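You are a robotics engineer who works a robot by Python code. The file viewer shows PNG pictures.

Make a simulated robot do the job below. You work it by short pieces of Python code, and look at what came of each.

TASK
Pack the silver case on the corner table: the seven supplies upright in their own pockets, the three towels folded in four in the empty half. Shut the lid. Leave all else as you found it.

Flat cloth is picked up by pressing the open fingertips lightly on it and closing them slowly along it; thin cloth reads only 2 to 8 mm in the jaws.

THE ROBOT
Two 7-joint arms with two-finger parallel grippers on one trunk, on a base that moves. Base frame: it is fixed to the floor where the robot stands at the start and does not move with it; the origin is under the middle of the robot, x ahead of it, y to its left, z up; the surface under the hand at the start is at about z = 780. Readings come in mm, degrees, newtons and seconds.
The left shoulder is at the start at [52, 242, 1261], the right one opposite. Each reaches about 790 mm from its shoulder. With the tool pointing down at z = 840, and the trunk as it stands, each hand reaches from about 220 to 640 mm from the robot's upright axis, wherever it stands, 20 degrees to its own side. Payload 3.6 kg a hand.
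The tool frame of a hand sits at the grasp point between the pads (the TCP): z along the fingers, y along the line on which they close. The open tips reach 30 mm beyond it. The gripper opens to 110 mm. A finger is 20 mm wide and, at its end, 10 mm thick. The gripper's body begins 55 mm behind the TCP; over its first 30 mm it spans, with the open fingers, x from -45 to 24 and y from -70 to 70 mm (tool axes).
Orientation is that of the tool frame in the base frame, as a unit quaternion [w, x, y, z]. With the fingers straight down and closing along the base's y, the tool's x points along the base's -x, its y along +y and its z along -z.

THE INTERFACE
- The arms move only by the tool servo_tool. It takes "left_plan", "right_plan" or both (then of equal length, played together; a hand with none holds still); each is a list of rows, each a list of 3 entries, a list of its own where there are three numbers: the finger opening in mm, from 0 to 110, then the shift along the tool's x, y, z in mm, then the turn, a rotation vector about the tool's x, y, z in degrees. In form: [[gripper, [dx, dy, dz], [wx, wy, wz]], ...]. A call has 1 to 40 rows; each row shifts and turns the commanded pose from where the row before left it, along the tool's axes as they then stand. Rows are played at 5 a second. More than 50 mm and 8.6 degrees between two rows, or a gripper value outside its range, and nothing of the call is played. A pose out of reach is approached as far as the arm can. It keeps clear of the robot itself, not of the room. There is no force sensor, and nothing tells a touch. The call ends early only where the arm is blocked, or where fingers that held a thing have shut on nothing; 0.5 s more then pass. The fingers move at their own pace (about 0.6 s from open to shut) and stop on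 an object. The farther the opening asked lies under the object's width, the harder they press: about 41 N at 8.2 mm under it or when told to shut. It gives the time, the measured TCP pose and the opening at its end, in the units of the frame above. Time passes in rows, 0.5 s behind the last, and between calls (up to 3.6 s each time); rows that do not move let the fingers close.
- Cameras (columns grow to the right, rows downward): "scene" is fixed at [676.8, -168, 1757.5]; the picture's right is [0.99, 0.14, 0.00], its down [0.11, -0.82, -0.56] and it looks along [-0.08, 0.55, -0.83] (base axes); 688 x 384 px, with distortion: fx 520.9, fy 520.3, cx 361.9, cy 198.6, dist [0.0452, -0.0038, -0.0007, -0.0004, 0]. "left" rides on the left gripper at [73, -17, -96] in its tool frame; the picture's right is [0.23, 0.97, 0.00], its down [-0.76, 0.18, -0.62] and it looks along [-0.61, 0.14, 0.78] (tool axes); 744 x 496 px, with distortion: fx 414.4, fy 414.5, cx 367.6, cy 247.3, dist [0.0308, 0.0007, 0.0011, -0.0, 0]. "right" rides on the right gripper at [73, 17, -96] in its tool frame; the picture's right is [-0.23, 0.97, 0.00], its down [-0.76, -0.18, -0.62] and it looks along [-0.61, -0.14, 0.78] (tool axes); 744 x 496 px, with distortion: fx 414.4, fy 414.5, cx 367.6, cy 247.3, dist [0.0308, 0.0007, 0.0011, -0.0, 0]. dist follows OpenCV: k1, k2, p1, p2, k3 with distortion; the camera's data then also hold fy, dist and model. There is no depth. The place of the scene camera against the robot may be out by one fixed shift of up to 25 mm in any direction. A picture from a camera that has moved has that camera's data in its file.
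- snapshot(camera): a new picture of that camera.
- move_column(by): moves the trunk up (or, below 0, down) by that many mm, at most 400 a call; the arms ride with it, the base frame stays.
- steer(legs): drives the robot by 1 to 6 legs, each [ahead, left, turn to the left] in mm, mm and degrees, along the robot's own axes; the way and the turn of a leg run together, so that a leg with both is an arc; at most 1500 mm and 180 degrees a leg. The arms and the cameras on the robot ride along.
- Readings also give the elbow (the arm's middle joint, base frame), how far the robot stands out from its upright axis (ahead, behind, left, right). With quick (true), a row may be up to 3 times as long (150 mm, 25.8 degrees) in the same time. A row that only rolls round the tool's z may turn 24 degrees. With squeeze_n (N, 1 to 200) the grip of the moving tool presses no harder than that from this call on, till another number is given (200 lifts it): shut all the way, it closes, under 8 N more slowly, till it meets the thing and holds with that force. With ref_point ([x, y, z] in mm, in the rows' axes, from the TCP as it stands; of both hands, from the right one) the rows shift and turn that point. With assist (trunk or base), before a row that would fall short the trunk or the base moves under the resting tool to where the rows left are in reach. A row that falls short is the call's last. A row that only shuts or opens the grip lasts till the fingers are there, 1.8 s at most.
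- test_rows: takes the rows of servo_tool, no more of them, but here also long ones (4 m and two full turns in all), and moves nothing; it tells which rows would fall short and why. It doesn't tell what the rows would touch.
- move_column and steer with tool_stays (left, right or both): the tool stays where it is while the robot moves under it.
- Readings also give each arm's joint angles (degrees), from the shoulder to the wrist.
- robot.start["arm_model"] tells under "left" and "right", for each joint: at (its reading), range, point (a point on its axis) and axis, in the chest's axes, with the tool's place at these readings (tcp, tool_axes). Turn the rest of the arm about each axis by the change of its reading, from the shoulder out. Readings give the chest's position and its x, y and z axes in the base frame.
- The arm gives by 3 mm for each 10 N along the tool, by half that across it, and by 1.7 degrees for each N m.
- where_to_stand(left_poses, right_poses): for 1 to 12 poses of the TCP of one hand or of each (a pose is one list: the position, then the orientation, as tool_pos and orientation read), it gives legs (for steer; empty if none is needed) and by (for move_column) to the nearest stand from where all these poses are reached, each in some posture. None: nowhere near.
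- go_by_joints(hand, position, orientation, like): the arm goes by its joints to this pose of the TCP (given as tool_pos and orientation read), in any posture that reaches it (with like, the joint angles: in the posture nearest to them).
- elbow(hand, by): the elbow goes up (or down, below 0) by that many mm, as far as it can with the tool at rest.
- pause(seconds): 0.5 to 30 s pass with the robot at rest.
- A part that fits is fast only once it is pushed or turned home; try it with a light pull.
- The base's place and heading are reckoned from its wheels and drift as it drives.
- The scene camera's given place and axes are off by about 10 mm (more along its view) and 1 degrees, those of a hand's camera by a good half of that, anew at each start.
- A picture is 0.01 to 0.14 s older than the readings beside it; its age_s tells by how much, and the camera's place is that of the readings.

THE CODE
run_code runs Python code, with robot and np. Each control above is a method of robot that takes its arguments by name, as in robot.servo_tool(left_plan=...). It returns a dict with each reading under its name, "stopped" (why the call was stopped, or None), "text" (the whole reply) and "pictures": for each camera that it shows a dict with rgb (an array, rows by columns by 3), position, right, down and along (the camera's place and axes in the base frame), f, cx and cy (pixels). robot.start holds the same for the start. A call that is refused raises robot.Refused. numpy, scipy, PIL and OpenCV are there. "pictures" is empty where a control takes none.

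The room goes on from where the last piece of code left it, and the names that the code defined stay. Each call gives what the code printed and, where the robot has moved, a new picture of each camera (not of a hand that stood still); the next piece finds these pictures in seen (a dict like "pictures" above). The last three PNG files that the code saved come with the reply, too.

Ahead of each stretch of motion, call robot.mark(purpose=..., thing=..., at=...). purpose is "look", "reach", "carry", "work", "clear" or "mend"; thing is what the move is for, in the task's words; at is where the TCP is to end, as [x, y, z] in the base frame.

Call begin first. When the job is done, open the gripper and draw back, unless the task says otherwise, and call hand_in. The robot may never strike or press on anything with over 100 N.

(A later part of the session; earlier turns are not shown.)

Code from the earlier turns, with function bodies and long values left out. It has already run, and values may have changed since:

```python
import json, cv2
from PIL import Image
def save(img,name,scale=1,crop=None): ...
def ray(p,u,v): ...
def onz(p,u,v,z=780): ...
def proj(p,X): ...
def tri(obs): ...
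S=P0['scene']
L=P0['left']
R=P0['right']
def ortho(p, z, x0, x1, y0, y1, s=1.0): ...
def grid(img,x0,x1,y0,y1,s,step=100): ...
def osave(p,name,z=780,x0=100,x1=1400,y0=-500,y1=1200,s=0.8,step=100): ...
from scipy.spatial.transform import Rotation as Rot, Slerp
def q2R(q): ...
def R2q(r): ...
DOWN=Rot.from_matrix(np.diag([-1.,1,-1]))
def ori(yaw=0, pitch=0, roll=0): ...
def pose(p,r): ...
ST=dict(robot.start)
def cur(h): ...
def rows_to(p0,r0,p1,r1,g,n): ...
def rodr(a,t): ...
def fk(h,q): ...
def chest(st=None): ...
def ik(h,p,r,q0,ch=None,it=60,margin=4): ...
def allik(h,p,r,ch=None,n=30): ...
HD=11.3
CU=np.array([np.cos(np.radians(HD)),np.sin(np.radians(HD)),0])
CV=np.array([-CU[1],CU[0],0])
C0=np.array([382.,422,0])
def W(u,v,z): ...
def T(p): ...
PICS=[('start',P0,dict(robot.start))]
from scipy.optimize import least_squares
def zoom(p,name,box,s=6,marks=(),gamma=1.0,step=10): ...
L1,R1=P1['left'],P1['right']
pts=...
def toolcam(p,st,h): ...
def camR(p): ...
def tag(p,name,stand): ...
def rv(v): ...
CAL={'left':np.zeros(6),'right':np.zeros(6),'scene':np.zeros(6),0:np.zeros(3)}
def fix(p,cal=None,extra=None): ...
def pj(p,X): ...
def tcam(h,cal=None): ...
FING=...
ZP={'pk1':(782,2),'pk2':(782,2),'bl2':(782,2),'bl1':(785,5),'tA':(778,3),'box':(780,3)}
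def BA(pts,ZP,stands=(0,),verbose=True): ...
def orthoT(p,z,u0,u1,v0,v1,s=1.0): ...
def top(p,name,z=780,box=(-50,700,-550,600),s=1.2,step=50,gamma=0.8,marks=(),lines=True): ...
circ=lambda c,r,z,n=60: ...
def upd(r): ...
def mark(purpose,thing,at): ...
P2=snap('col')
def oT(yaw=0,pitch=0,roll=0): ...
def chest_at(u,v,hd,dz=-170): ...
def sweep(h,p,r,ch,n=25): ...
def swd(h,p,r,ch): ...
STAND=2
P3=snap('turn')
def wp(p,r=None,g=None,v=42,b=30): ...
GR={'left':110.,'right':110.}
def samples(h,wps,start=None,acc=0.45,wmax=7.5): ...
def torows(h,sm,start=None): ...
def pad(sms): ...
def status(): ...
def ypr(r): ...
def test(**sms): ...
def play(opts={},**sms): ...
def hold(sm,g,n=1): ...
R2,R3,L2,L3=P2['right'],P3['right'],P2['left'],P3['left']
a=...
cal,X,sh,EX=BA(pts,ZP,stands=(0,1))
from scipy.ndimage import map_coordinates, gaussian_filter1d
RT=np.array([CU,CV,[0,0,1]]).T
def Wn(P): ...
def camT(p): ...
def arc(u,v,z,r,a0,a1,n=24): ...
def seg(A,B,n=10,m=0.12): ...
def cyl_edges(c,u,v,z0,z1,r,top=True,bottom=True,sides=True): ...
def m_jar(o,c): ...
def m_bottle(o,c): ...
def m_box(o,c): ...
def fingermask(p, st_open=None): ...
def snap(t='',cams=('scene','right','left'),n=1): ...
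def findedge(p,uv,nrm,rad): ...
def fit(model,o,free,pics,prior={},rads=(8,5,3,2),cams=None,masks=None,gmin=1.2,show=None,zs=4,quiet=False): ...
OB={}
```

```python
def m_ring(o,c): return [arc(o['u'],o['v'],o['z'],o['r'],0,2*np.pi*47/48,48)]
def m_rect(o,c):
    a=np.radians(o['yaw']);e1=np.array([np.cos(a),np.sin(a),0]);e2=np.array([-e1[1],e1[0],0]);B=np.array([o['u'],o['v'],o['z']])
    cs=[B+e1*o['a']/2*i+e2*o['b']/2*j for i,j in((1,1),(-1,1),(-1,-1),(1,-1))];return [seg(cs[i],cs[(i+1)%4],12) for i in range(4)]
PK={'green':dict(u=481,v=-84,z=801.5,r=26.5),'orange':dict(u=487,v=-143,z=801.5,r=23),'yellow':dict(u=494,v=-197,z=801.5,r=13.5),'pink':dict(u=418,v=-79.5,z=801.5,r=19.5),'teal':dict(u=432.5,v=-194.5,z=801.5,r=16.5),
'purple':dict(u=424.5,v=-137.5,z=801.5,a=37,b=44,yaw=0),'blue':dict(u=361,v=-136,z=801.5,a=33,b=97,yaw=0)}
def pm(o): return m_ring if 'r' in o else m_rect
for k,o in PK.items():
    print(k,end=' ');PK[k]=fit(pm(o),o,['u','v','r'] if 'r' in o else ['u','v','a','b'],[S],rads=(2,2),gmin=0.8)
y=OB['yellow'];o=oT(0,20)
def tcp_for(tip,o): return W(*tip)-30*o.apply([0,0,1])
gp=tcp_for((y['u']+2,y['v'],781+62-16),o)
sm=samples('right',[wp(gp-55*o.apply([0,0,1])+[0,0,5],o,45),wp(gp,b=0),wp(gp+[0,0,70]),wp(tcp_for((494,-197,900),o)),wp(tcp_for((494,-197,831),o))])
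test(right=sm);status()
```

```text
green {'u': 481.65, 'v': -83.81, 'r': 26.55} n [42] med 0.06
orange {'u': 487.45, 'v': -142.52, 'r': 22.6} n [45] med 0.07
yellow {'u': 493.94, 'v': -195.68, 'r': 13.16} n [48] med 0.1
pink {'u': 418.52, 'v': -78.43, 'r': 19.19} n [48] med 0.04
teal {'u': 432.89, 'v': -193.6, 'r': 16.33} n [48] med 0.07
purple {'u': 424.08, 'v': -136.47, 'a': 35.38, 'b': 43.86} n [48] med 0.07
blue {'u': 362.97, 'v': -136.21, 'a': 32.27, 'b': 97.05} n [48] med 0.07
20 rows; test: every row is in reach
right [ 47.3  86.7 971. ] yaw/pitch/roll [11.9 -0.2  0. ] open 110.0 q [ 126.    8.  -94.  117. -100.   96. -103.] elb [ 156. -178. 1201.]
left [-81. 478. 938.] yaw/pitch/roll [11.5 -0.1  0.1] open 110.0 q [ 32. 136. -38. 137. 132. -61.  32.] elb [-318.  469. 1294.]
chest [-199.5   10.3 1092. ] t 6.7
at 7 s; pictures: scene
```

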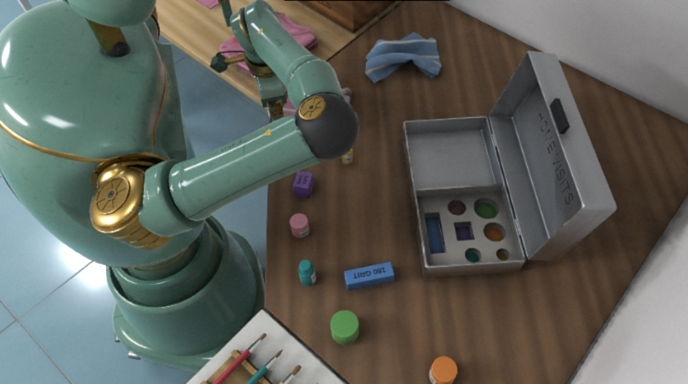

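```python
o=oT(0,20);gp=tcp_for((y['u']+2.5,y['v'],829.5),o)
pre=gp-45*o.apply([0,0,1])
mark('reach','the yellow bottle',gp)
play(right=samples('right',[wp(pre,o,42)]))
A=snap('pre_yellow',('right',),n=3)['right']
OB['yellow'].update(r=12)
y=fit(m_bottle,OB['yellow'],['u','v','z','r','h','rc'],[A,R3],show='a.png')
status()
```

```text
right 6 rows; err [-0.7 -0.3  1.2] 0.18 open 42.1
{'u': 197.76, 'v': 76.84, 'z': 771.41, 'r': 12.54, 'h': 64.94, 'rc': 9.18} n [88, 88] med 0.36
right [165.2  76.6 901.2] yaw/pitch/roll [-0.  20.1 -0.1] open 42.1 q [ 125.    9. -111.  113. -123.   89.  -90.] elb [ 162. -184. 1187.]
left [-80.8 478.3 937.8] yaw/pitch/roll [11.5 -0.1  0.1] open 110.0 q [ 32. 136. -38. 137. 132. -61.  32.] elb [-317.  469. 1295.]
chest [-199.7   10.5 1092.1] t 8.9
at 9 s; pictures: scene, right, a.png
```

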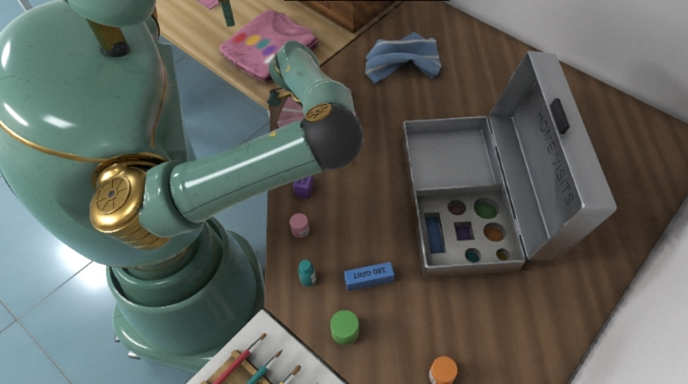

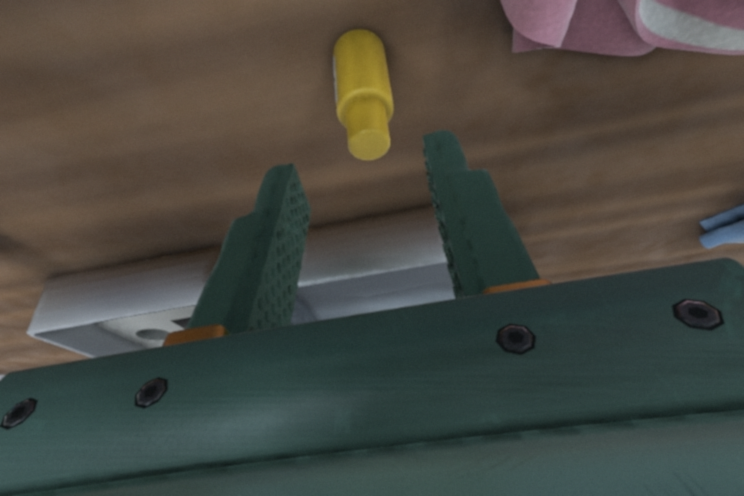

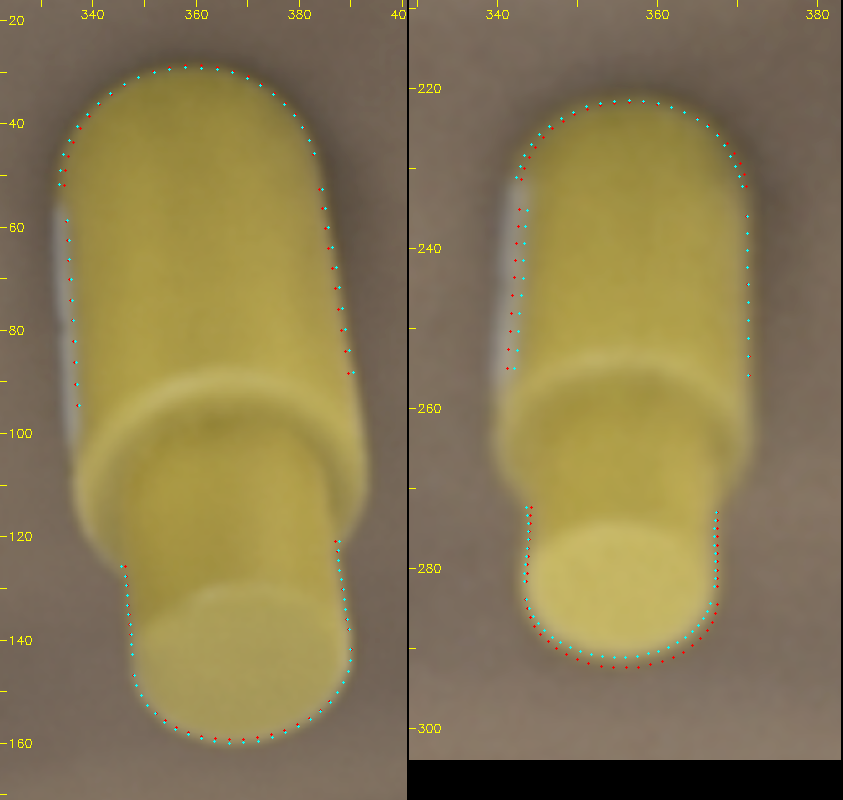

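```python
A_y=A
for z in (779,781,783):
    y=fit(m_bottle,dict(OB['yellow'],z=z),['u','v','r','h','rc'],[A])
a=[zoom(A,None,(250,150,330,230),7,gamma=0.5),zoom(A,None,(405,115,485,195),7,gamma=0.5),zoom(A,None,(10,270,90,350),7,gamma=0.7)]
Image.fromarray(np.hstack(a)).save('a.png')
c=tcam('right');print(pj(c,[[x,s*(21.05+sh[1]),30+sh[2]] for s in(-1,1) for x in (10+sh[0],-10-sh[0])]));print(pj(fix(A),X['cFR']))
```

```text
{'u': 193.03, 'v': 77.47, 'r': 12.22, 'h': 62.41, 'rc': 8.86} n [88] med 0.24
{'u': 191.72, 'v': 77.64, 'r': 12.09, 'h': 61.75, 'rc': 8.76} n [88] med 0.25
{'u': 190.41, 'v': 77.81, 'r': 11.96, 'h': 61.09, 'rc': 8.67} n [88] med 0.25
[[293.9 162.9]
 [311.5 209.8]
 [421.  135.9]
 [428.8 186.9]]
[[ 33.4 334.1]]
at 9 s; pictures: a.png
```

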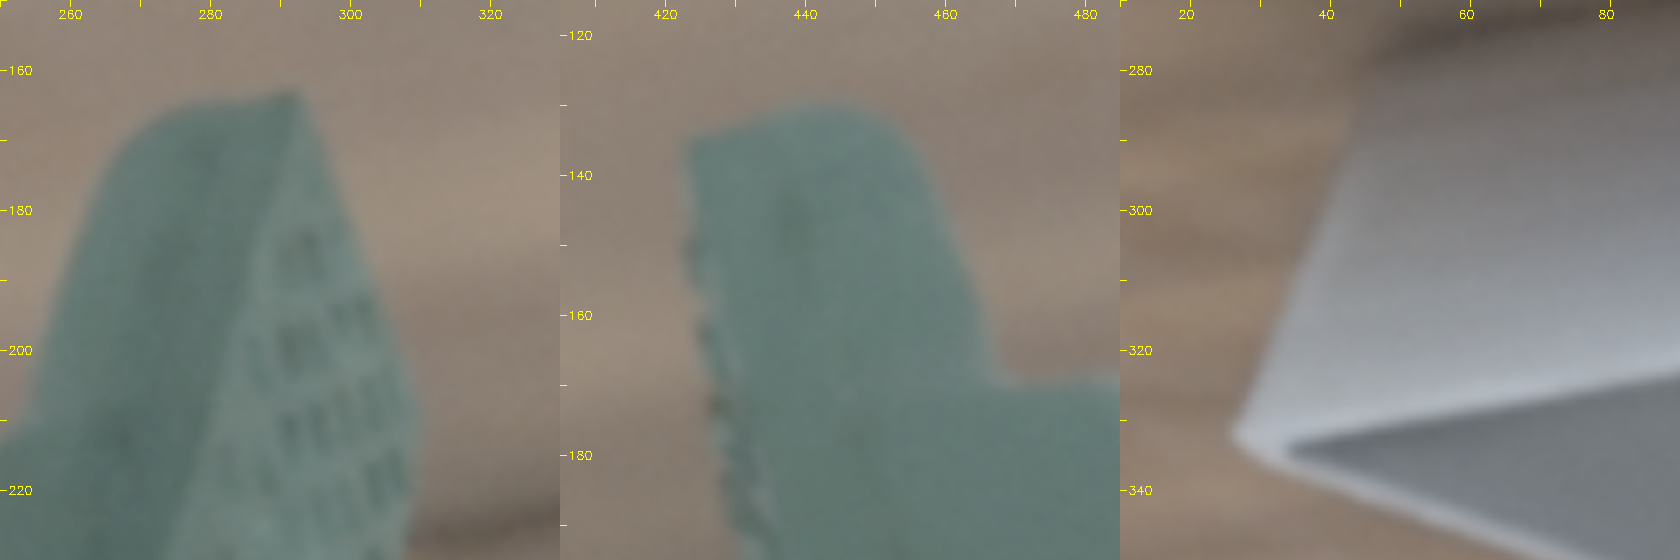

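```python
FING['right']+=[(1,-42.1/110,292.8,162.8),(-1,-42.1/110,310.3,210),(1,42.1/110,422.5,134.8)]
import inspect
def BA(pts,ZP,stands=(0,1),verbose=True):
    names=list(pts);pics=[]
    for k in names:
        for o in pts[k]:
            if o[0]['cam']!='scene' and not any(o[0] is q for q in pics): pics.append(o[0])
    X0=[]
    for k in names:
        o=[(fix(a[0]),a[1],a[2]) for a in pts[k]];X0.append(tri(o)[0] if len(o)>1 else onz(*o[0],ZP[k][0]))
    ns=len(stands)
    def unpack(x):
        cal=dict(CAL);cal.update({'left':x[0:6],'right':x[6:12],'scene':x[12:18]})
        for i,s in enumerate(stands):cal[s]=x[22+3*i:25+3*i]
        n=22+3*ns;ex=x[n:n+6*len(pics)].reshape(-1,6);X=x[n+6*len(pics):].reshape(-1,3)
        return cal,x[18:22],ex,X
    def res(x,show=False):
        cal,sh,ex,X=unpack(x);out=[]
        for h in('left','right'):
            out+=list(cal[h]/[4,4,4,.5,.5,.5]);F=np.array(FING[h])
            e=(pj(tcam(h,cal),np.c_[F[:,0]*(10+sh[0]),F[:,1]*55+np.sign(F[:,1])*sh[1],np.full(len(F),30+sh[2])])-F[:,2:]);out+=list(e.ravel()/0.7)
            if show:print(h,'finger',e.ravel())
        out+=list(sh/[1,.7,.7,4]);out+=list(cal['scene']/[20,20,20,1,1,1])
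        for s in stands:out+=list(cal[s]/[20,20,1.5])
        out+=list((ex/[1.2,1.2,1.2,.15,.15,.15]).ravel())
        fx={id(p):fix(p,cal,e) for p,e in zip(pics,ex)};fs=fix(S,cal)
        for k,P in zip(names,X):
            es=[]
            for p,u,v in pts[k]:
                e=pj(fs if p['cam']=='scene' else fx[id(p)],P)[0]-[u,v];out+=list(e/0.6);es.append(e)
            if k in ZP:out.append((P[2]-ZP[k][0]-sh[3])/ZP[k][1])
            if show:print(k,T(P),np.ravel(es))
        return np.array(out)
    x0=np.r_[CAL['left'],CAL['right'],CAL['scene'],np.zeros(4),np.concatenate([CAL.get(s,np.zeros(3)) for s in stands]),np.zeros(6*len(pics)),np.ravel(X0)]
    s=least_squares(res,x0,loss='soft_l1',f_scale=2,max_nfev=20,x_scale='jac');cal,sh,ex,X=unpack(s.x)
    if verbose: res(s.x,True)
    with np.printoptions(precision=2):print(cal,sh,s.cost);print(ex) if verbose else 0
    return cal,dict(zip(names,X)),sh,{id(p):e for p,e in zip(pics,ex)}
pts['cFR']+=[(A,30.5,333)]
cal,X,sh,EX=BA(pts,ZP,verbose=False);CAL.update(cal)
y=fit(m_bottle,dict(OB['yellow'],z=780.5),['u','v','r','h','rc'],[A]);OB['yellow']=y
gp=tcp_for((y['u']+2.5,y['v'],829.5),o)
play(right=samples('right',[wp(gp,o,34,v=25)]))
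A2=snap('at_yellow',('right',),n=2)['right']
y2=fit(m_bottle,y,['u','v','z'],[A,A2],show='a.png');y2=fit(m_bottle,y,['u','v'],[A2])
```

```text
{'left': array([ 4.18, -1.03,  9.07,  0.63, -0.03, -0.18]), 'right': array([ 0.49,  4.98,  1.48, -0.08,  0.49, -0.17]), 'scene': array([ -4.04,  12.66, -13.22,  -1.35,   0.44,   0.13]), 0: array([ 3.98, -4.58,  0.46]), 1: array([ 0.71, -3.52,  0.18])} [-0.25  1.06 -0.04  0.78] 29.245702434167754
{'u': 191.39, 'v': 77.73, 'r': 12.19, 'h': 62.33, 'rc': 8.83} n [88] med 0.25
right 4 rows; err [-0.2  0.7 -0.5] 0.17 open 35.5
{'u': 191.44, 'v': 77.92, 'z': 780.71} n [88, 88] med 0.42
{'u': 191.73, 'v': 78.07} n [88] med 0.48
at 10 s; pictures: scene, right, a.png
```

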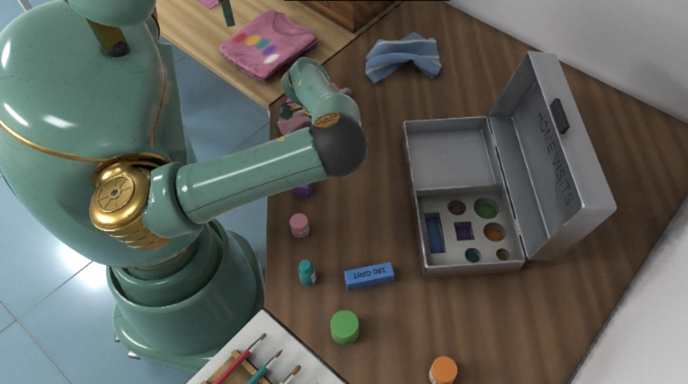

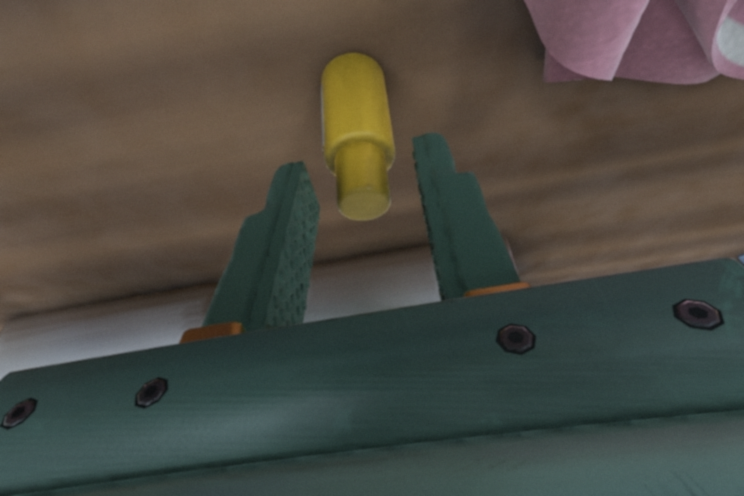

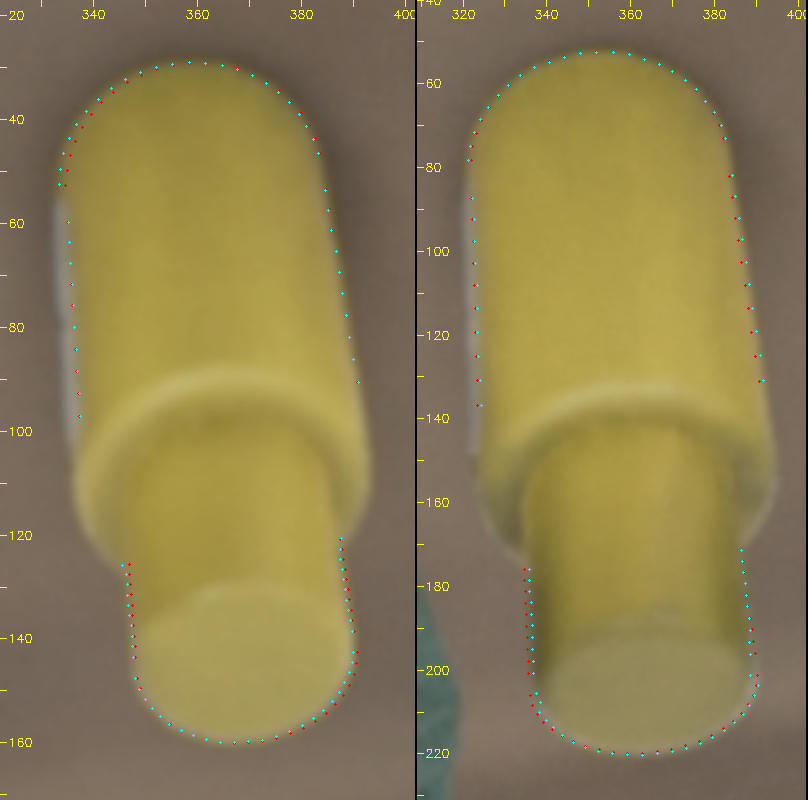

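```python
def grip(h,g=0,n=15):
    r=upd(robot.servo_tool(**{h+'_plan':[[g,[0,0,0],[0,0,0]]]},squeeze_n=n));GR[h]=g;print('open',ST[h+'_opening']);return r
grip('right',0,15)
G=snap('grip_yellow',('right',),n=2)['right']
yg=fit(m_bottle,y,['u','v'],[G])
pg,rg=cur('right');OFF=np.array([yg['u'],yg['v'],yg['z']])-T(pg);print('offset of bottom centre from TCP',OFF,ypr(rg))
def tcp_obj(u,v,z): return W(*(np.array([u,v,z])-OFF))
mark('carry','the yellow bottle',tcp_obj(494,-196,785))
play(right=samples('right',[wp(tcp_obj(200,72,872),o,b=45),wp(tcp_obj(465,-120,862),o)]))
B=snap('over_case',('right','scene'),n=3);status()
```

```text
open 16.4
{'u': 191.83, 'v': 78.35} n [53] med 0.44
offset of bottom centre from TCP [  8.2   0.1 -76.9] [-0.1 19.9  0.1]
right 12 rows; err [ 0.3  0.1 -0.1] 0.22 open 16.4
right [ 457.  -120.   938.8] yaw/pitch/roll [ 0.1 20.1 -0.2] open 16.4 q [ 121.   29. -117.   66. -106.   78. -154.] elb [ 164. -295. 1158.]
left [-80.8 478.2 937.8] yaw/pitch/roll [11.5 -0.1  0.1] open 110.0 q [ 32. 136. -38. 137. 132. -61.  32.] elb [-317.  469. 1295.]
chest [-199.5   10.4 1092.1] t 15.1
at 15 s; pictures: scene, right
```

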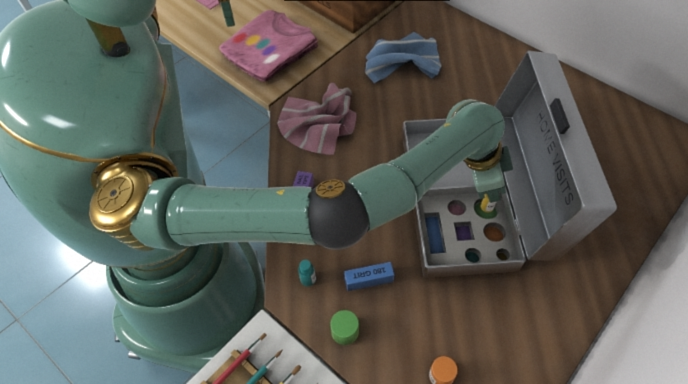

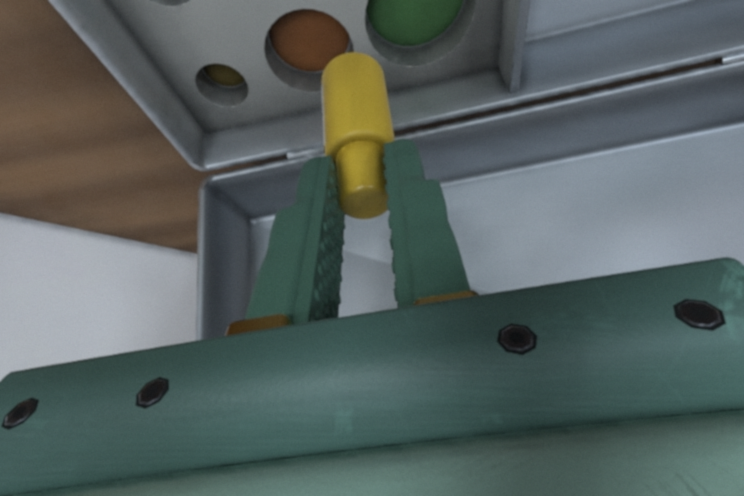

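```python
Bp=B['right']
def m_case(names):
    def f(o,c):
        out=[];a=np.radians(o['yaw']);Rz=np.array([[np.cos(a),-np.sin(a),0],[np.sin(a),np.cos(a),0],[0,0,1]]);c0=np.array([450,-136,0.])
        for k in names:
            q=dict(PK[k]);
            if 'r' in q:q['r']+=o['dr']
            else:q['a']+=2*o['dr'];q['b']+=2*o['dr']
            out+=[(e-c0)@Rz.T+c0+[o['du'],o['dv'],o['dz']] for e in pm(q)(q,c)]
        return out
    return f
def heldmask(p,model,o,extra=4):
    c=camT(p);m=fingermask(p).astype('u1');uv=pj(c,np.vstack(model(o,c['position'])));m2=np.zeros_like(m)
    cv2.fillConvexPoly(m2,cv2.convexHull(uv.astype('i4')),1);return (m>0)|(cv2.dilate(m2,np.ones((2*extra+1,)*2,'u1'))>0)
def heldobj(o,p):
    t=T(p['st']['right_tool_pos'])+OFF;return dict(o,u=t[0],v=t[1],z=t[2])
yh=heldobj(yg,Bp);print(yh);yh=fit(m_bottle,yh,['u','v'],[Bp])
mk=heldmask(Bp,m_bottle,yh)
CS=fit(m_case(['yellow','orange','green']),dict(du=0,dv=0,dz=0,yaw=0,dr=0.4),['du','dv','dz','dr','yaw'],[Bp],masks=[mk],rads=(14,8,4,2),gmin=0.5,show='a.png')
for k in('yellow','orange','green'):
    fit(m_ring,dict(PK[k],u=PK[k]['u']+CS['du'],v=PK[k]['v']+CS['dv'],z=801.5+CS['dz']),['u','v','r'],[Bp],masks=[mk],rads=(4,2,2),gmin=0.5)
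```

```text
{'u': np.float64(465.2905091988464), 'v': np.float64(-119.87911680766295), 'z': np.float64(861.9), 'r': 12.188730679030598, 'hb': 36, 'h': 62.32741928801265, 'hc': 14, 'rc': 8.826264732859961}
{'u': 465.31, 'v': -120.37} n [53] med 0.39
{'du': 0.16, 'dv': -3.33, 'dz': 0.39, 'yaw': -0.37, 'dr': 0.47} n [111] med 0.19
{'u': 493.69, 'v': -199.24, 'r': 13.58} n [48] med 0.21
{'u': 487.61, 'v': -146.15, 'r': 23.15} n [36] med 0.14
{'u': 482.24, 'v': -87.33, 'r': 26.95} n [27] med 0.18
at 15 s; pictures: a.png
```

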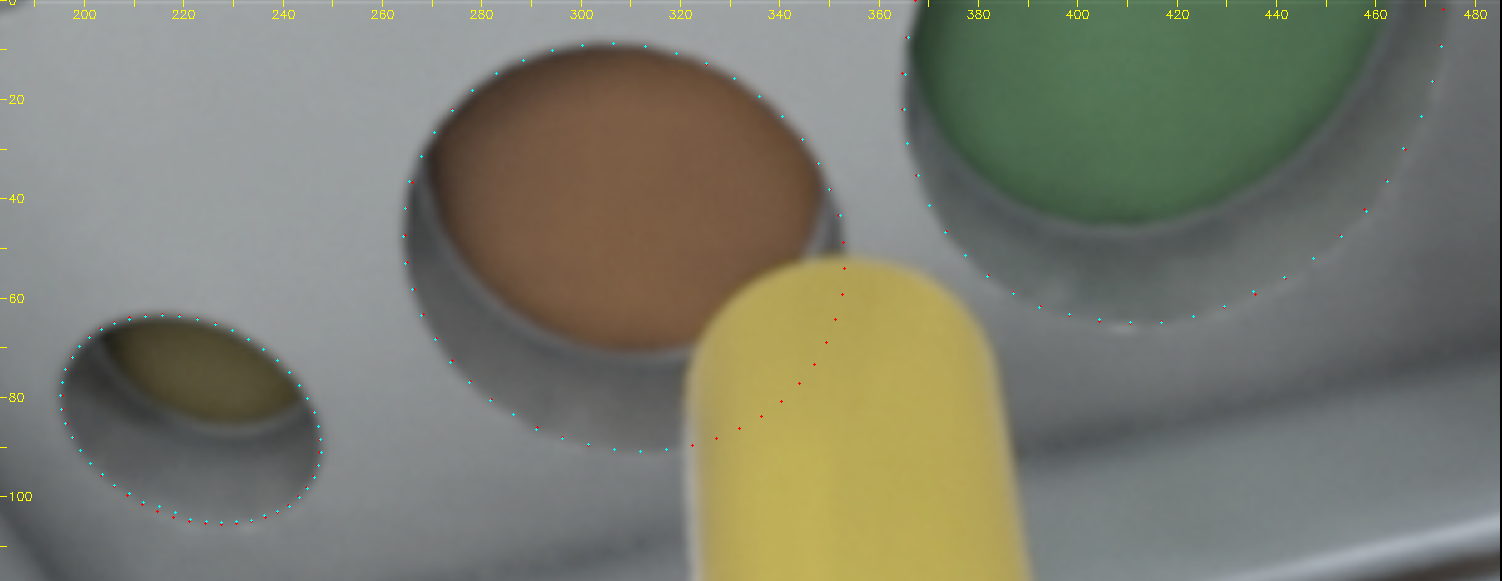

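```python
OFF+=np.array([0,-0.4,0])
play(right=samples('right',[wp(tcp_obj(493,-197,845),o,b=25),wp(tcp_obj(493.7,-199.2,810),o,v=20)]))
Hh=snap('hover_yellow',('right','scene'),n=3);Hp=Hh['right']
yh=fit(m_bottle,heldobj(yg,Hp),['u','v'],[Hp]);mk=heldmask(Hp,m_bottle,yh);print(yh['z'])
CS2=fit(m_case(['yellow','orange','green']),CS,['du','dv','dz','dr','yaw'],[Hp],masks=[mk],rads=(8,4,2),gmin=0.5,show='a.png')
CS3=fit(m_case(['yellow','orange','green']),CS,['du','dv','dz','dr','yaw'],[Hp,Bp],masks=[mk,heldmask(Bp,m_bottle,heldobj(yg,Bp))],rads=(8,4,2),gmin=0.5)
fit(m_ring,dict(PK['yellow'],u=493.7,v=-199.2,z=801.5+CS2['dz'],r=13.6),['u','v'],[Hp],masks=[mk],rads=(4,2,2),gmin=0.5)
fit(m_ring,dict(PK['orange'],u=487.6,v=-146.2,z=786,r=23.15),['z'],[Bp],masks=[heldmask(Bp,m_bottle,heldobj(yg,Bp))],rads=(4,2,2),gmin=0.5,show='b.png')
status()
```

```text
right 6 rows; err [-0.5  0.   0.5] 0.22 open 16.4
{'u': 493.28, 'v': -198.76} n [50] med 0.37
810.5
{'du': 0.68, 'dv': -2.42, 'dz': -0.06, 'yaw': -0.5, 'dr': 0.61} n [67] med 0.2
{'du': -0.17, 'dv': -2.9, 'dz': 1.1, 'yaw': -0.47, 'dr': 0.47} n [67, 111] med 0.35
{'u': 493.93, 'v': -198.42} n [22] med 0.13
{'z': 782.93} n [15] med 0.38
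right [ 484.9 -198.9  887.4] yaw/pitch/roll [ 0.  20.   0.2] open 16.4 q [ 114.   35. -116.   58. -103.   71. -164.] elb [ 163. -323. 1121.]
left [-80.7 478.2 937.8] yaw/pitch/roll [11.5 -0.1  0.1] open 110.0 q [ 32. 136. -38. 137. 132. -61.  32.] elb [-317.  469. 1295.]
chest [-199.6   10.4 1092.1] t 16.8
at 17 s; pictures: scene, right, a.png, b.png
```

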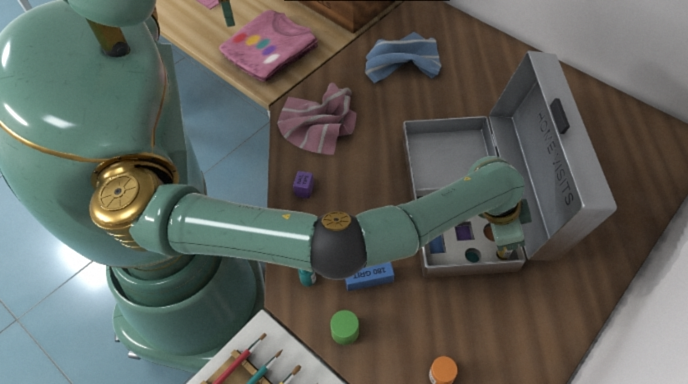

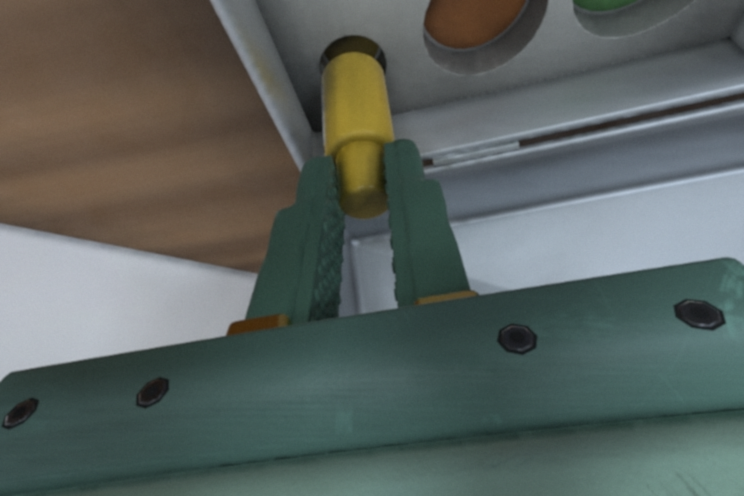

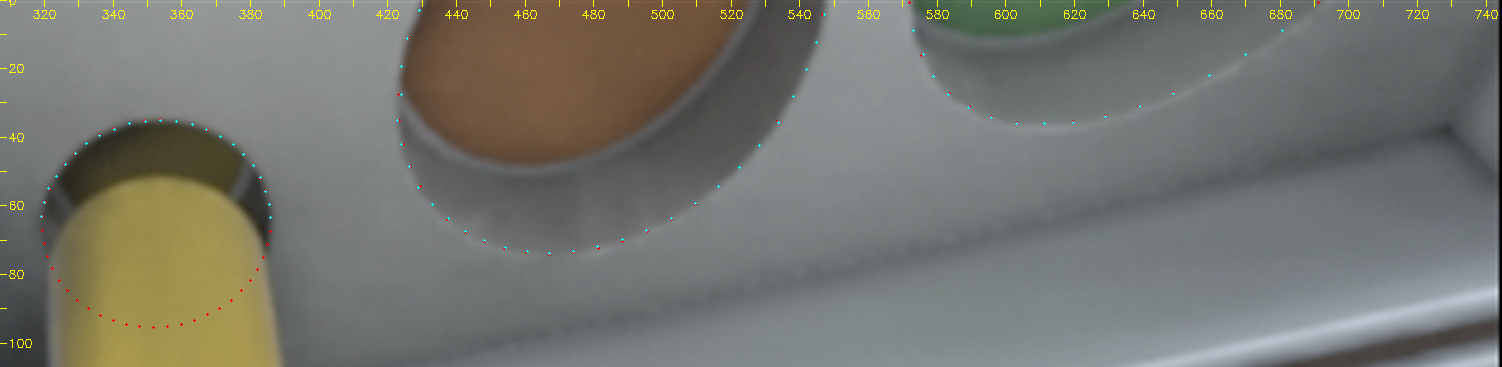

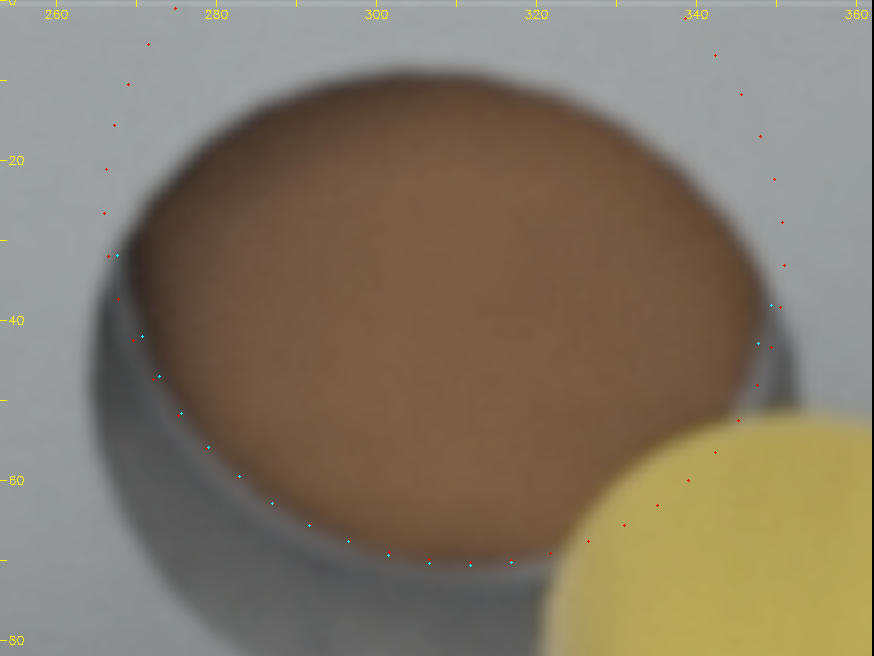

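```python
p,r_=cur('right');d=RT@np.array([0.6,0.5,0])
play(right=samples('right',[wp(p+d+[0,0,-4],o,v=5,b=0),wp(p+d+[0,0,-25],o,v=6)]))
I=snap('in_yellow',('right',),n=2)['right'];status()
yh=fit(m_bottle,heldobj(yg,I),['z'],[I],show='a.png');print(heldobj(yg,I))
```

```text
right 5 rows; err [-0.1  0.7  0.2] 0.22 open 16.4
right [ 485.4 -197.6  862.6] yaw/pitch/roll [ 0.1 20.1 -0.2] open 16.4 q [ 111.   34. -116.   57. -104.   68. -163.] elb [ 165. -319. 1108.]
left [-80.9 478.2 937.9] yaw/pitch/roll [11.5 -0.1  0.1] open 110.0 q [ 32. 136. -38. 137. 132. -61.  32.] elb [-317.  469. 1295.]
chest [-199.7   10.4 1092.1] t 18.1
{'z': 786.32} n [22] med 0.44
{'u': np.float64(493.623141732829), 'v': np.float64(-197.93619590348206), 'z': np.float64(785.7), 'r': 12.188730679030598, 'hb': 36, 'h': 62.32741928801265, 'hc': 14, 'rc': 8.826264732859961}
at 18 s; pictures: scene, right, a.png
```

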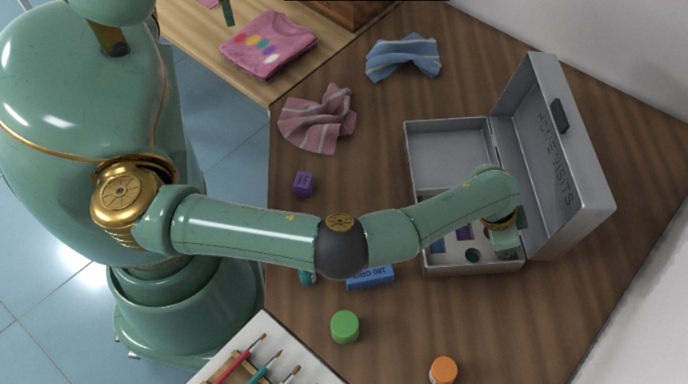

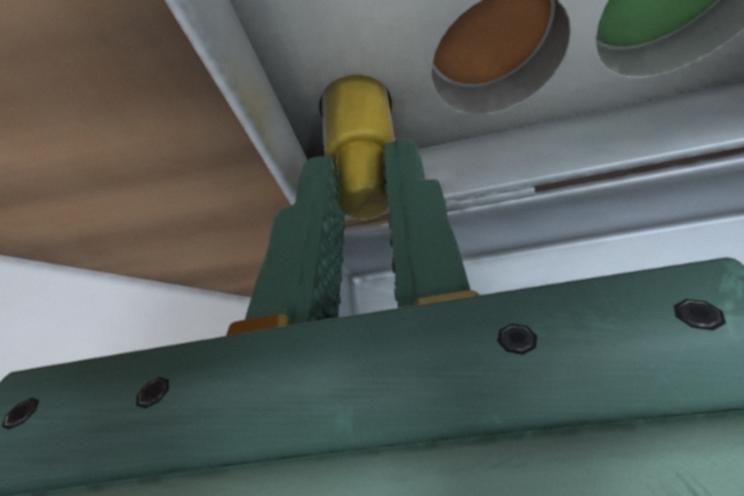

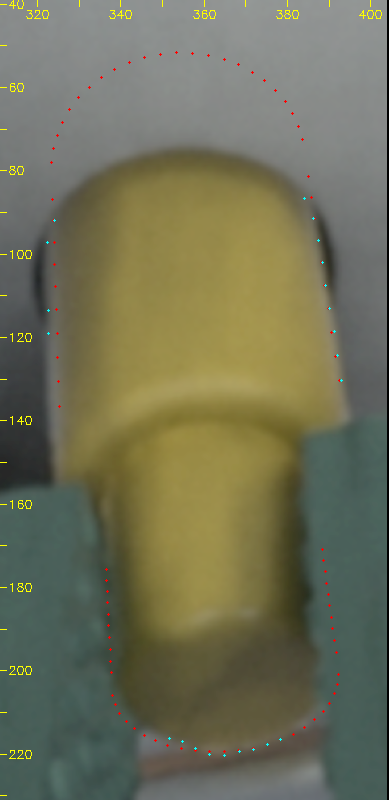

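```python
cB=camT(Bp)
def onzT(p,u,v,z): return T(onz(fix(p),u,v,z))
print('divider foot',onzT(Bp,498,72,801.5),onzT(Bp,505,2,801.5),'right wall foot',onzT(Bp,205,131,801.5))
print('divider top end',tri([(fix(Bp),515,88),(fix(S),502.5,184.5)]) ,T(tri([(fix(Bp),515,88),(fix(S),502.5,184.5)])[0]))
c=tcam('right')
def onx(u,v,x):
    o_,d=ray(c,u,v);return o_+d*(x-o_[0])/d[0]
for uv in ((275,166),(258,197),(253,212),(236,219),(190,322),(452,133),(468,169),(487,170),(537,277)):print(uv,onx(*uv,9.8))
zoom(Bp,'a.png',(440,0,600,140),6,gamma=0.7)
g=OB['green'];g.update(z=780.5,h=43,r=25.6)
gp=tcp_for((g['u']+2.5,g['v'],780.5+43-15),o)
p,_=cur('right')
sm=samples('right',[wp(p+[0,0,45],o,24),wp(tcp_for((300,-270,885),o),o,72),wp(gp-45*o.apply([0,0,1])),wp(gp,b=0),wp(gp+[0,0,75]+20*CU),wp(tcp_for((482,-87,885),o)),wp(tcp_for((484,-87,813),o))])
test(right=sm)
```

```text
divider foot [526.3 -45.8 801.5] [486.7 -45.  801.5] right wall foot [ 521.1 -225.5  801.5]
divider top end (array([899.5, 481.7, 826.1]), [0.42234332919160866, 0.4223433291914815]) [519.2 -42.8 826.1]
(275, 166) [  9.8 -28.5  30.4]
(258, 197) [  9.8 -30.5  11.1]
(253, 212) [  9.8 -30.3   2.8]
(236, 219) [  9.8 -35.    0.8]
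(190, 322) [  9.8 -35.4 -37.8]
(452, 133) [ 9.8 31.2 26.9]
(468, 169) [ 9.8 31.6  3. ]
(487, 170) [ 9.8 36.1  0.5]
(537, 277) [  9.8  35.9 -40.9]
25 rows; test: every row is in reach
at 18 s; pictures: scene, a.png
```

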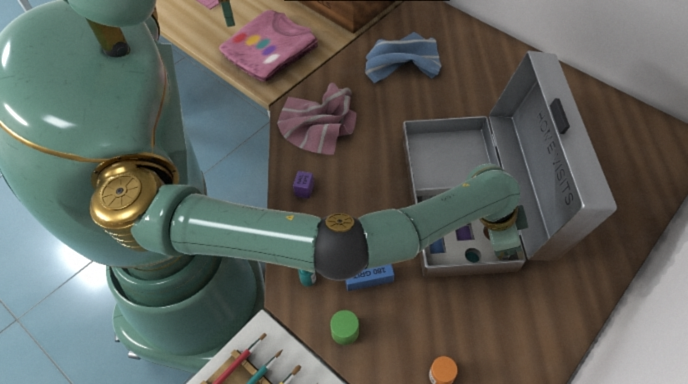

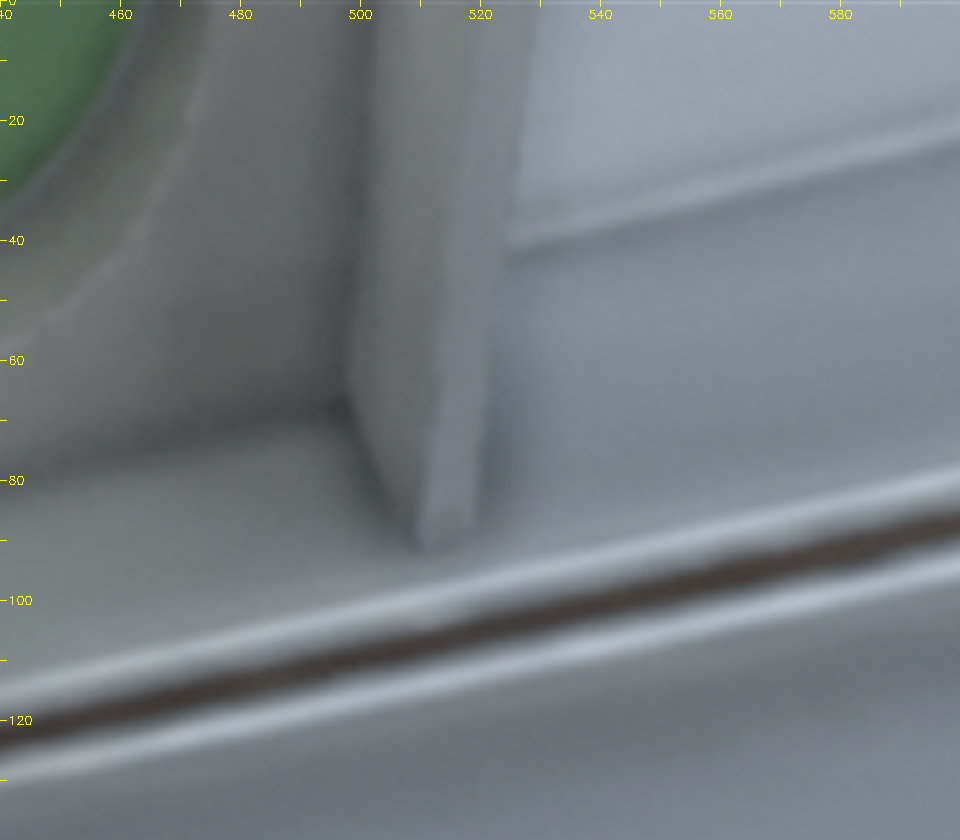

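```python
def release(h,g):
    r=upd(robot.servo_tool(**{h+'_plan':[[g,[0,0,0],[0,0,0]]]}));GR[h]=g;print('open',ST[h+'_opening'])
p,_=cur('right')
mark('clear','the yellow bottle',p+[0,0,45]-10*CU)
release('right',24)
pre=gp-45*o.apply([0,0,1])
mark('reach','the green jar',gp)
play(right=samples('right',[wp(p+[0,0,62]-8*CU,o,24,b=28),wp(tcp_for((300,-290,890),o),o,60,b=60),wp(pre,o,74)]))
A=snap('pre_green',('right','scene'),n=3)['right']
g=fit(m_jar,g,['u','v','r','h'],[A],show='a.png');status()
```

```text
open 24.6
right 13 rows; err [8.7 1.6 0.8] 0.45 open 73.3
{'u': 165.86, 'v': -330.92, 'r': 26.31, 'h': 43.87} n [65] med 0.14
right [ 150.5 -327.1  879.8] yaw/pitch/roll [ 0.1 20.1  0.4] open 73.3 q [ 125.  106. -115.  144. -141.   94. -156.] elb [-119. -534. 1055.]
left [-81.  478.1 937.9] yaw/pitch/roll [11.5 -0.1  0.1] open 110.0 q [ 32. 136. -38. 137. 132. -62.  32.] elb [-317.  468. 1294.]
chest [-199.6   10.4 1091.3] t 21.8
at 22 s; pictures: scene, right, a.png
```

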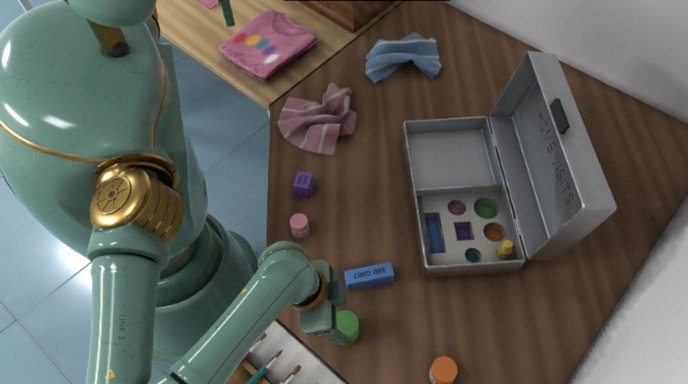

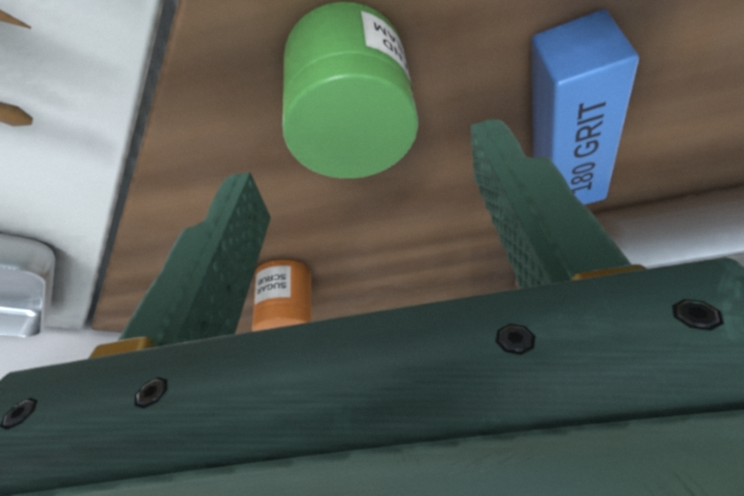

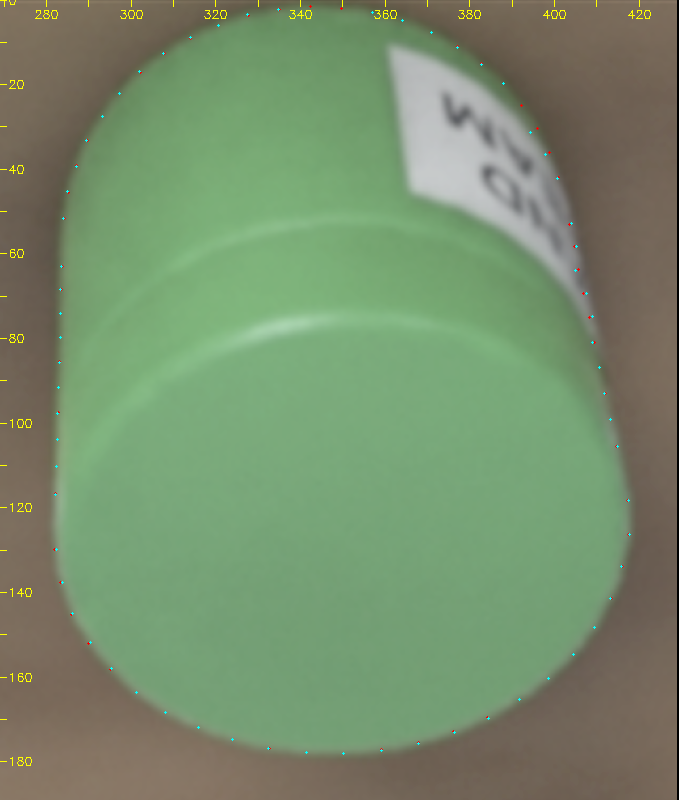

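```python
A_g=A
g=fit(m_jar,dict(g,r=25.8),['u','v','z','h'],[A]);print(g)
gp=tcp_for((g['u']+2.5,g['v'],g['z']+g['h']-16),o)
play(right=samples('right',[wp(gp,o,70,v=20)]))
A2=snap('at_green',('right',),n=2)['right']
g2=fit(m_jar,g,['u','v','z','r','h'],[A,A2],show='a.png');g3=fit(m_jar,g,['u','v','z'],[A2]);status()
```

```text
{'u': 163.67, 'v': -330.54, 'z': 783.76, 'h': 43.02} n [65] med 0.14
{'u': 163.66707986724398, 'v': -330.5429875394997, 'z': 783.7555131870095, 'r': 25.8, 'h': 43.01987463453957}
right 3 rows; err [ 0.7 -0.3  0.1] 0.17 open 70.6
{'u': 164.86, 'v': -330.58, 'z': 781.76, 'r': 25.98, 'h': 43.83} n [65, 67] med 0.28
{'u': 163.85, 'v': -330.27, 'z': 783.2} n [67] med 0.3
right [ 156.6 -330.8  839.1] yaw/pitch/roll [ 0.1 20.  -0.1] open 70.6 q [ 117.  103. -118.  141. -145.   83. -149.] elb [-109. -534. 1064.]
left [-80.9 478.1 937.8] yaw/pitch/roll [11.5 -0.1  0.1] open 110.0 q [ 32. 136. -38. 137. 132. -61.  32.] elb [-317.  469. 1295.]
chest [-199.7   10.1 1091.9] t 23.4
at 23 s; pictures: scene, right, a.png
```

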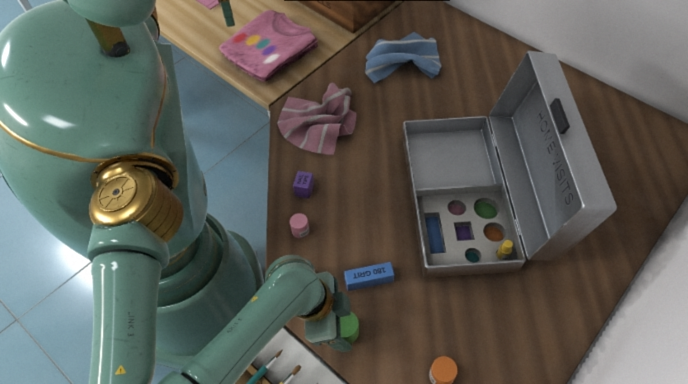

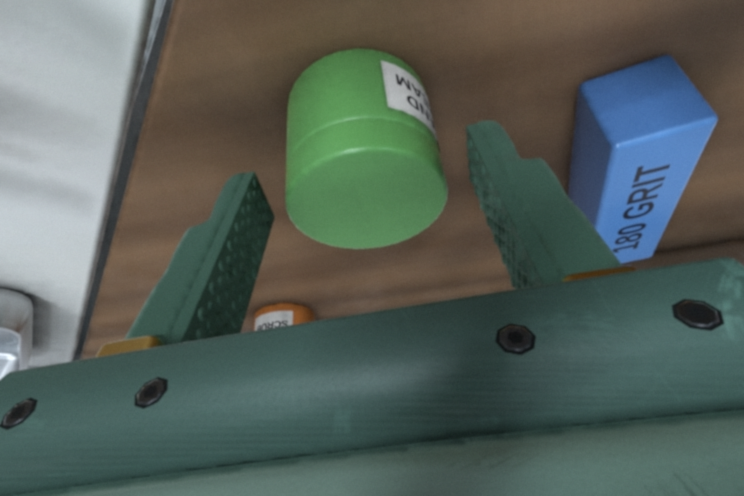

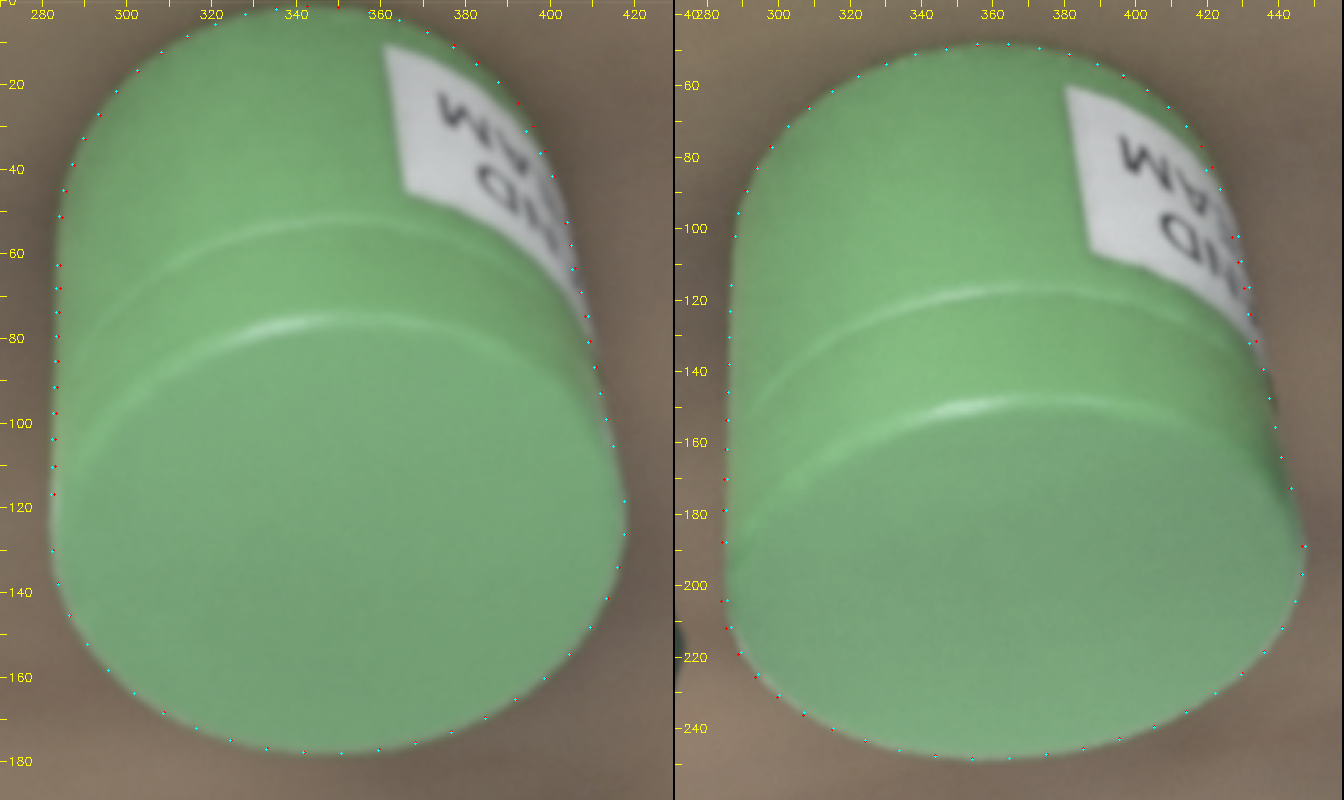

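```python
def take(name,model,ob,free=('u','v'),n=15):
    global OFF,HELD
    grip('right',0,n)
    G=snap('grip_'+name,('right',),n=2)['right']
    HELD=fit(model,ob,list(free),[G]);pg,rg=cur('right');OFF=np.array([HELD['u'],HELD['v'],HELD['z']])-T(pg);print('OFF',OFF,ypr(rg));return G
def hover_check(name,model,names,free=('du','dv','dz','yaw'),ofree=('u','v'),others=()):
    Hp=snap('hover_'+name,('right','scene'),n=3)['right']
    h0=heldobj(HELD,Hp);yh=fit(model,h0,list(ofree),[Hp],show='b.png');mk=heldmask(Hp,model,yh);print('held from TCP',np.array([h0['u'],h0['v'],h0['z']]))
    for m_,o_ in others: mk|=heldmask(Hp,m_,o_)
    C=fit(m_case(names),CS,list(free),[Hp],masks=[mk],rads=(10,6,3,2),gmin=0.5,show='a.png',prior={'yaw':0.5})
    q=dict(PK[name]);a=np.radians(C['yaw']);dd=np.array([q['u']-450,q['v']+136])
    q.update(u=450+dd[0]*np.cos(a)-dd[1]*np.sin(a)+C['du'],v=-136+dd[0]*np.sin(a)+dd[1]*np.cos(a)+C['dv'],z=801.5+C['dz'])
    if 'r' in q:q['r']+=C['dr']
    else:q['a']+=2*C['dr'];q['b']+=2*C['dr'];q['yaw']=C['yaw']
    print('pocket by case',round(q['u'],2),round(q['v'],2),round(q['z'],2))
    q=fit(pm(q),q,['u','v'],[Hp],masks=[mk],rads=(3,2,2),gmin=0.5)
    d=np.array([q['u']-yh['u'],q['v']-yh['v'],q['z']-yh['z']]);print('pocket - object',d);return d,C,Hp,yh,q
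CS.update(du=0.3,dv=-2.8,dz=0.3,yaw=-0.4,dr=0.5)
take('green',m_jar,g3)
mark('carry','the green jar',tcp_obj(482,-87,785))
p,_=cur('right')
play(right=samples('right',[wp(p+[0,0,70]+15*CU,o,b=40),wp(tcp_obj(400,-140,865),o,b=50),wp(tcp_obj(482,-87,845),o,b=25),wp(tcp_obj(482.2,-86.8,810),o,v=20)]))
d,C,Hp,yh,q=hover_check('green',m_jar,['orange','green']);status()
```

```text
open 51.1
{'u': 163.68, 'v': -330.94} n [50] med 0.16
OFF [  7.3  -0.1 -55.8] [ 0.1 19.9 -0. ]
right 15 rows; err [ 1.5 -0.6 -0.5] 0.41 open 51.1
{'u': 483.88, 'v': -87.66} n [50] med 0.25
held from TCP [483.7 -87.4 809.5]
{'du': -0.67, 'dv': -2.06, 'dz': 0.59, 'yaw': -0.81} n [63] med 0.2
pocket by case 481.72 -86.33 802.09
{'u': 481.73, 'v': -86.31} n [22] med 0.18
pocket - object [-2.1  1.4 -7.4]
right [476.4 -87.3 865.3] yaw/pitch/roll [-0.4 20.  -0.2] open 51.1 q [ 104.   23. -101.   54. -121.   80. -156.] elb [ 179. -256. 1083.]
left [-80.7 478.3 937.8] yaw/pitch/roll [11.5 -0.1  0.1] open 110.0 q [ 32. 136. -38. 137. 132. -61.  32.] elb [-317.  469. 1295.]
chest [-199.5   10.3 1091.9] t 29.1
at 29 s; pictures: scene, right, b.png, a.png
```

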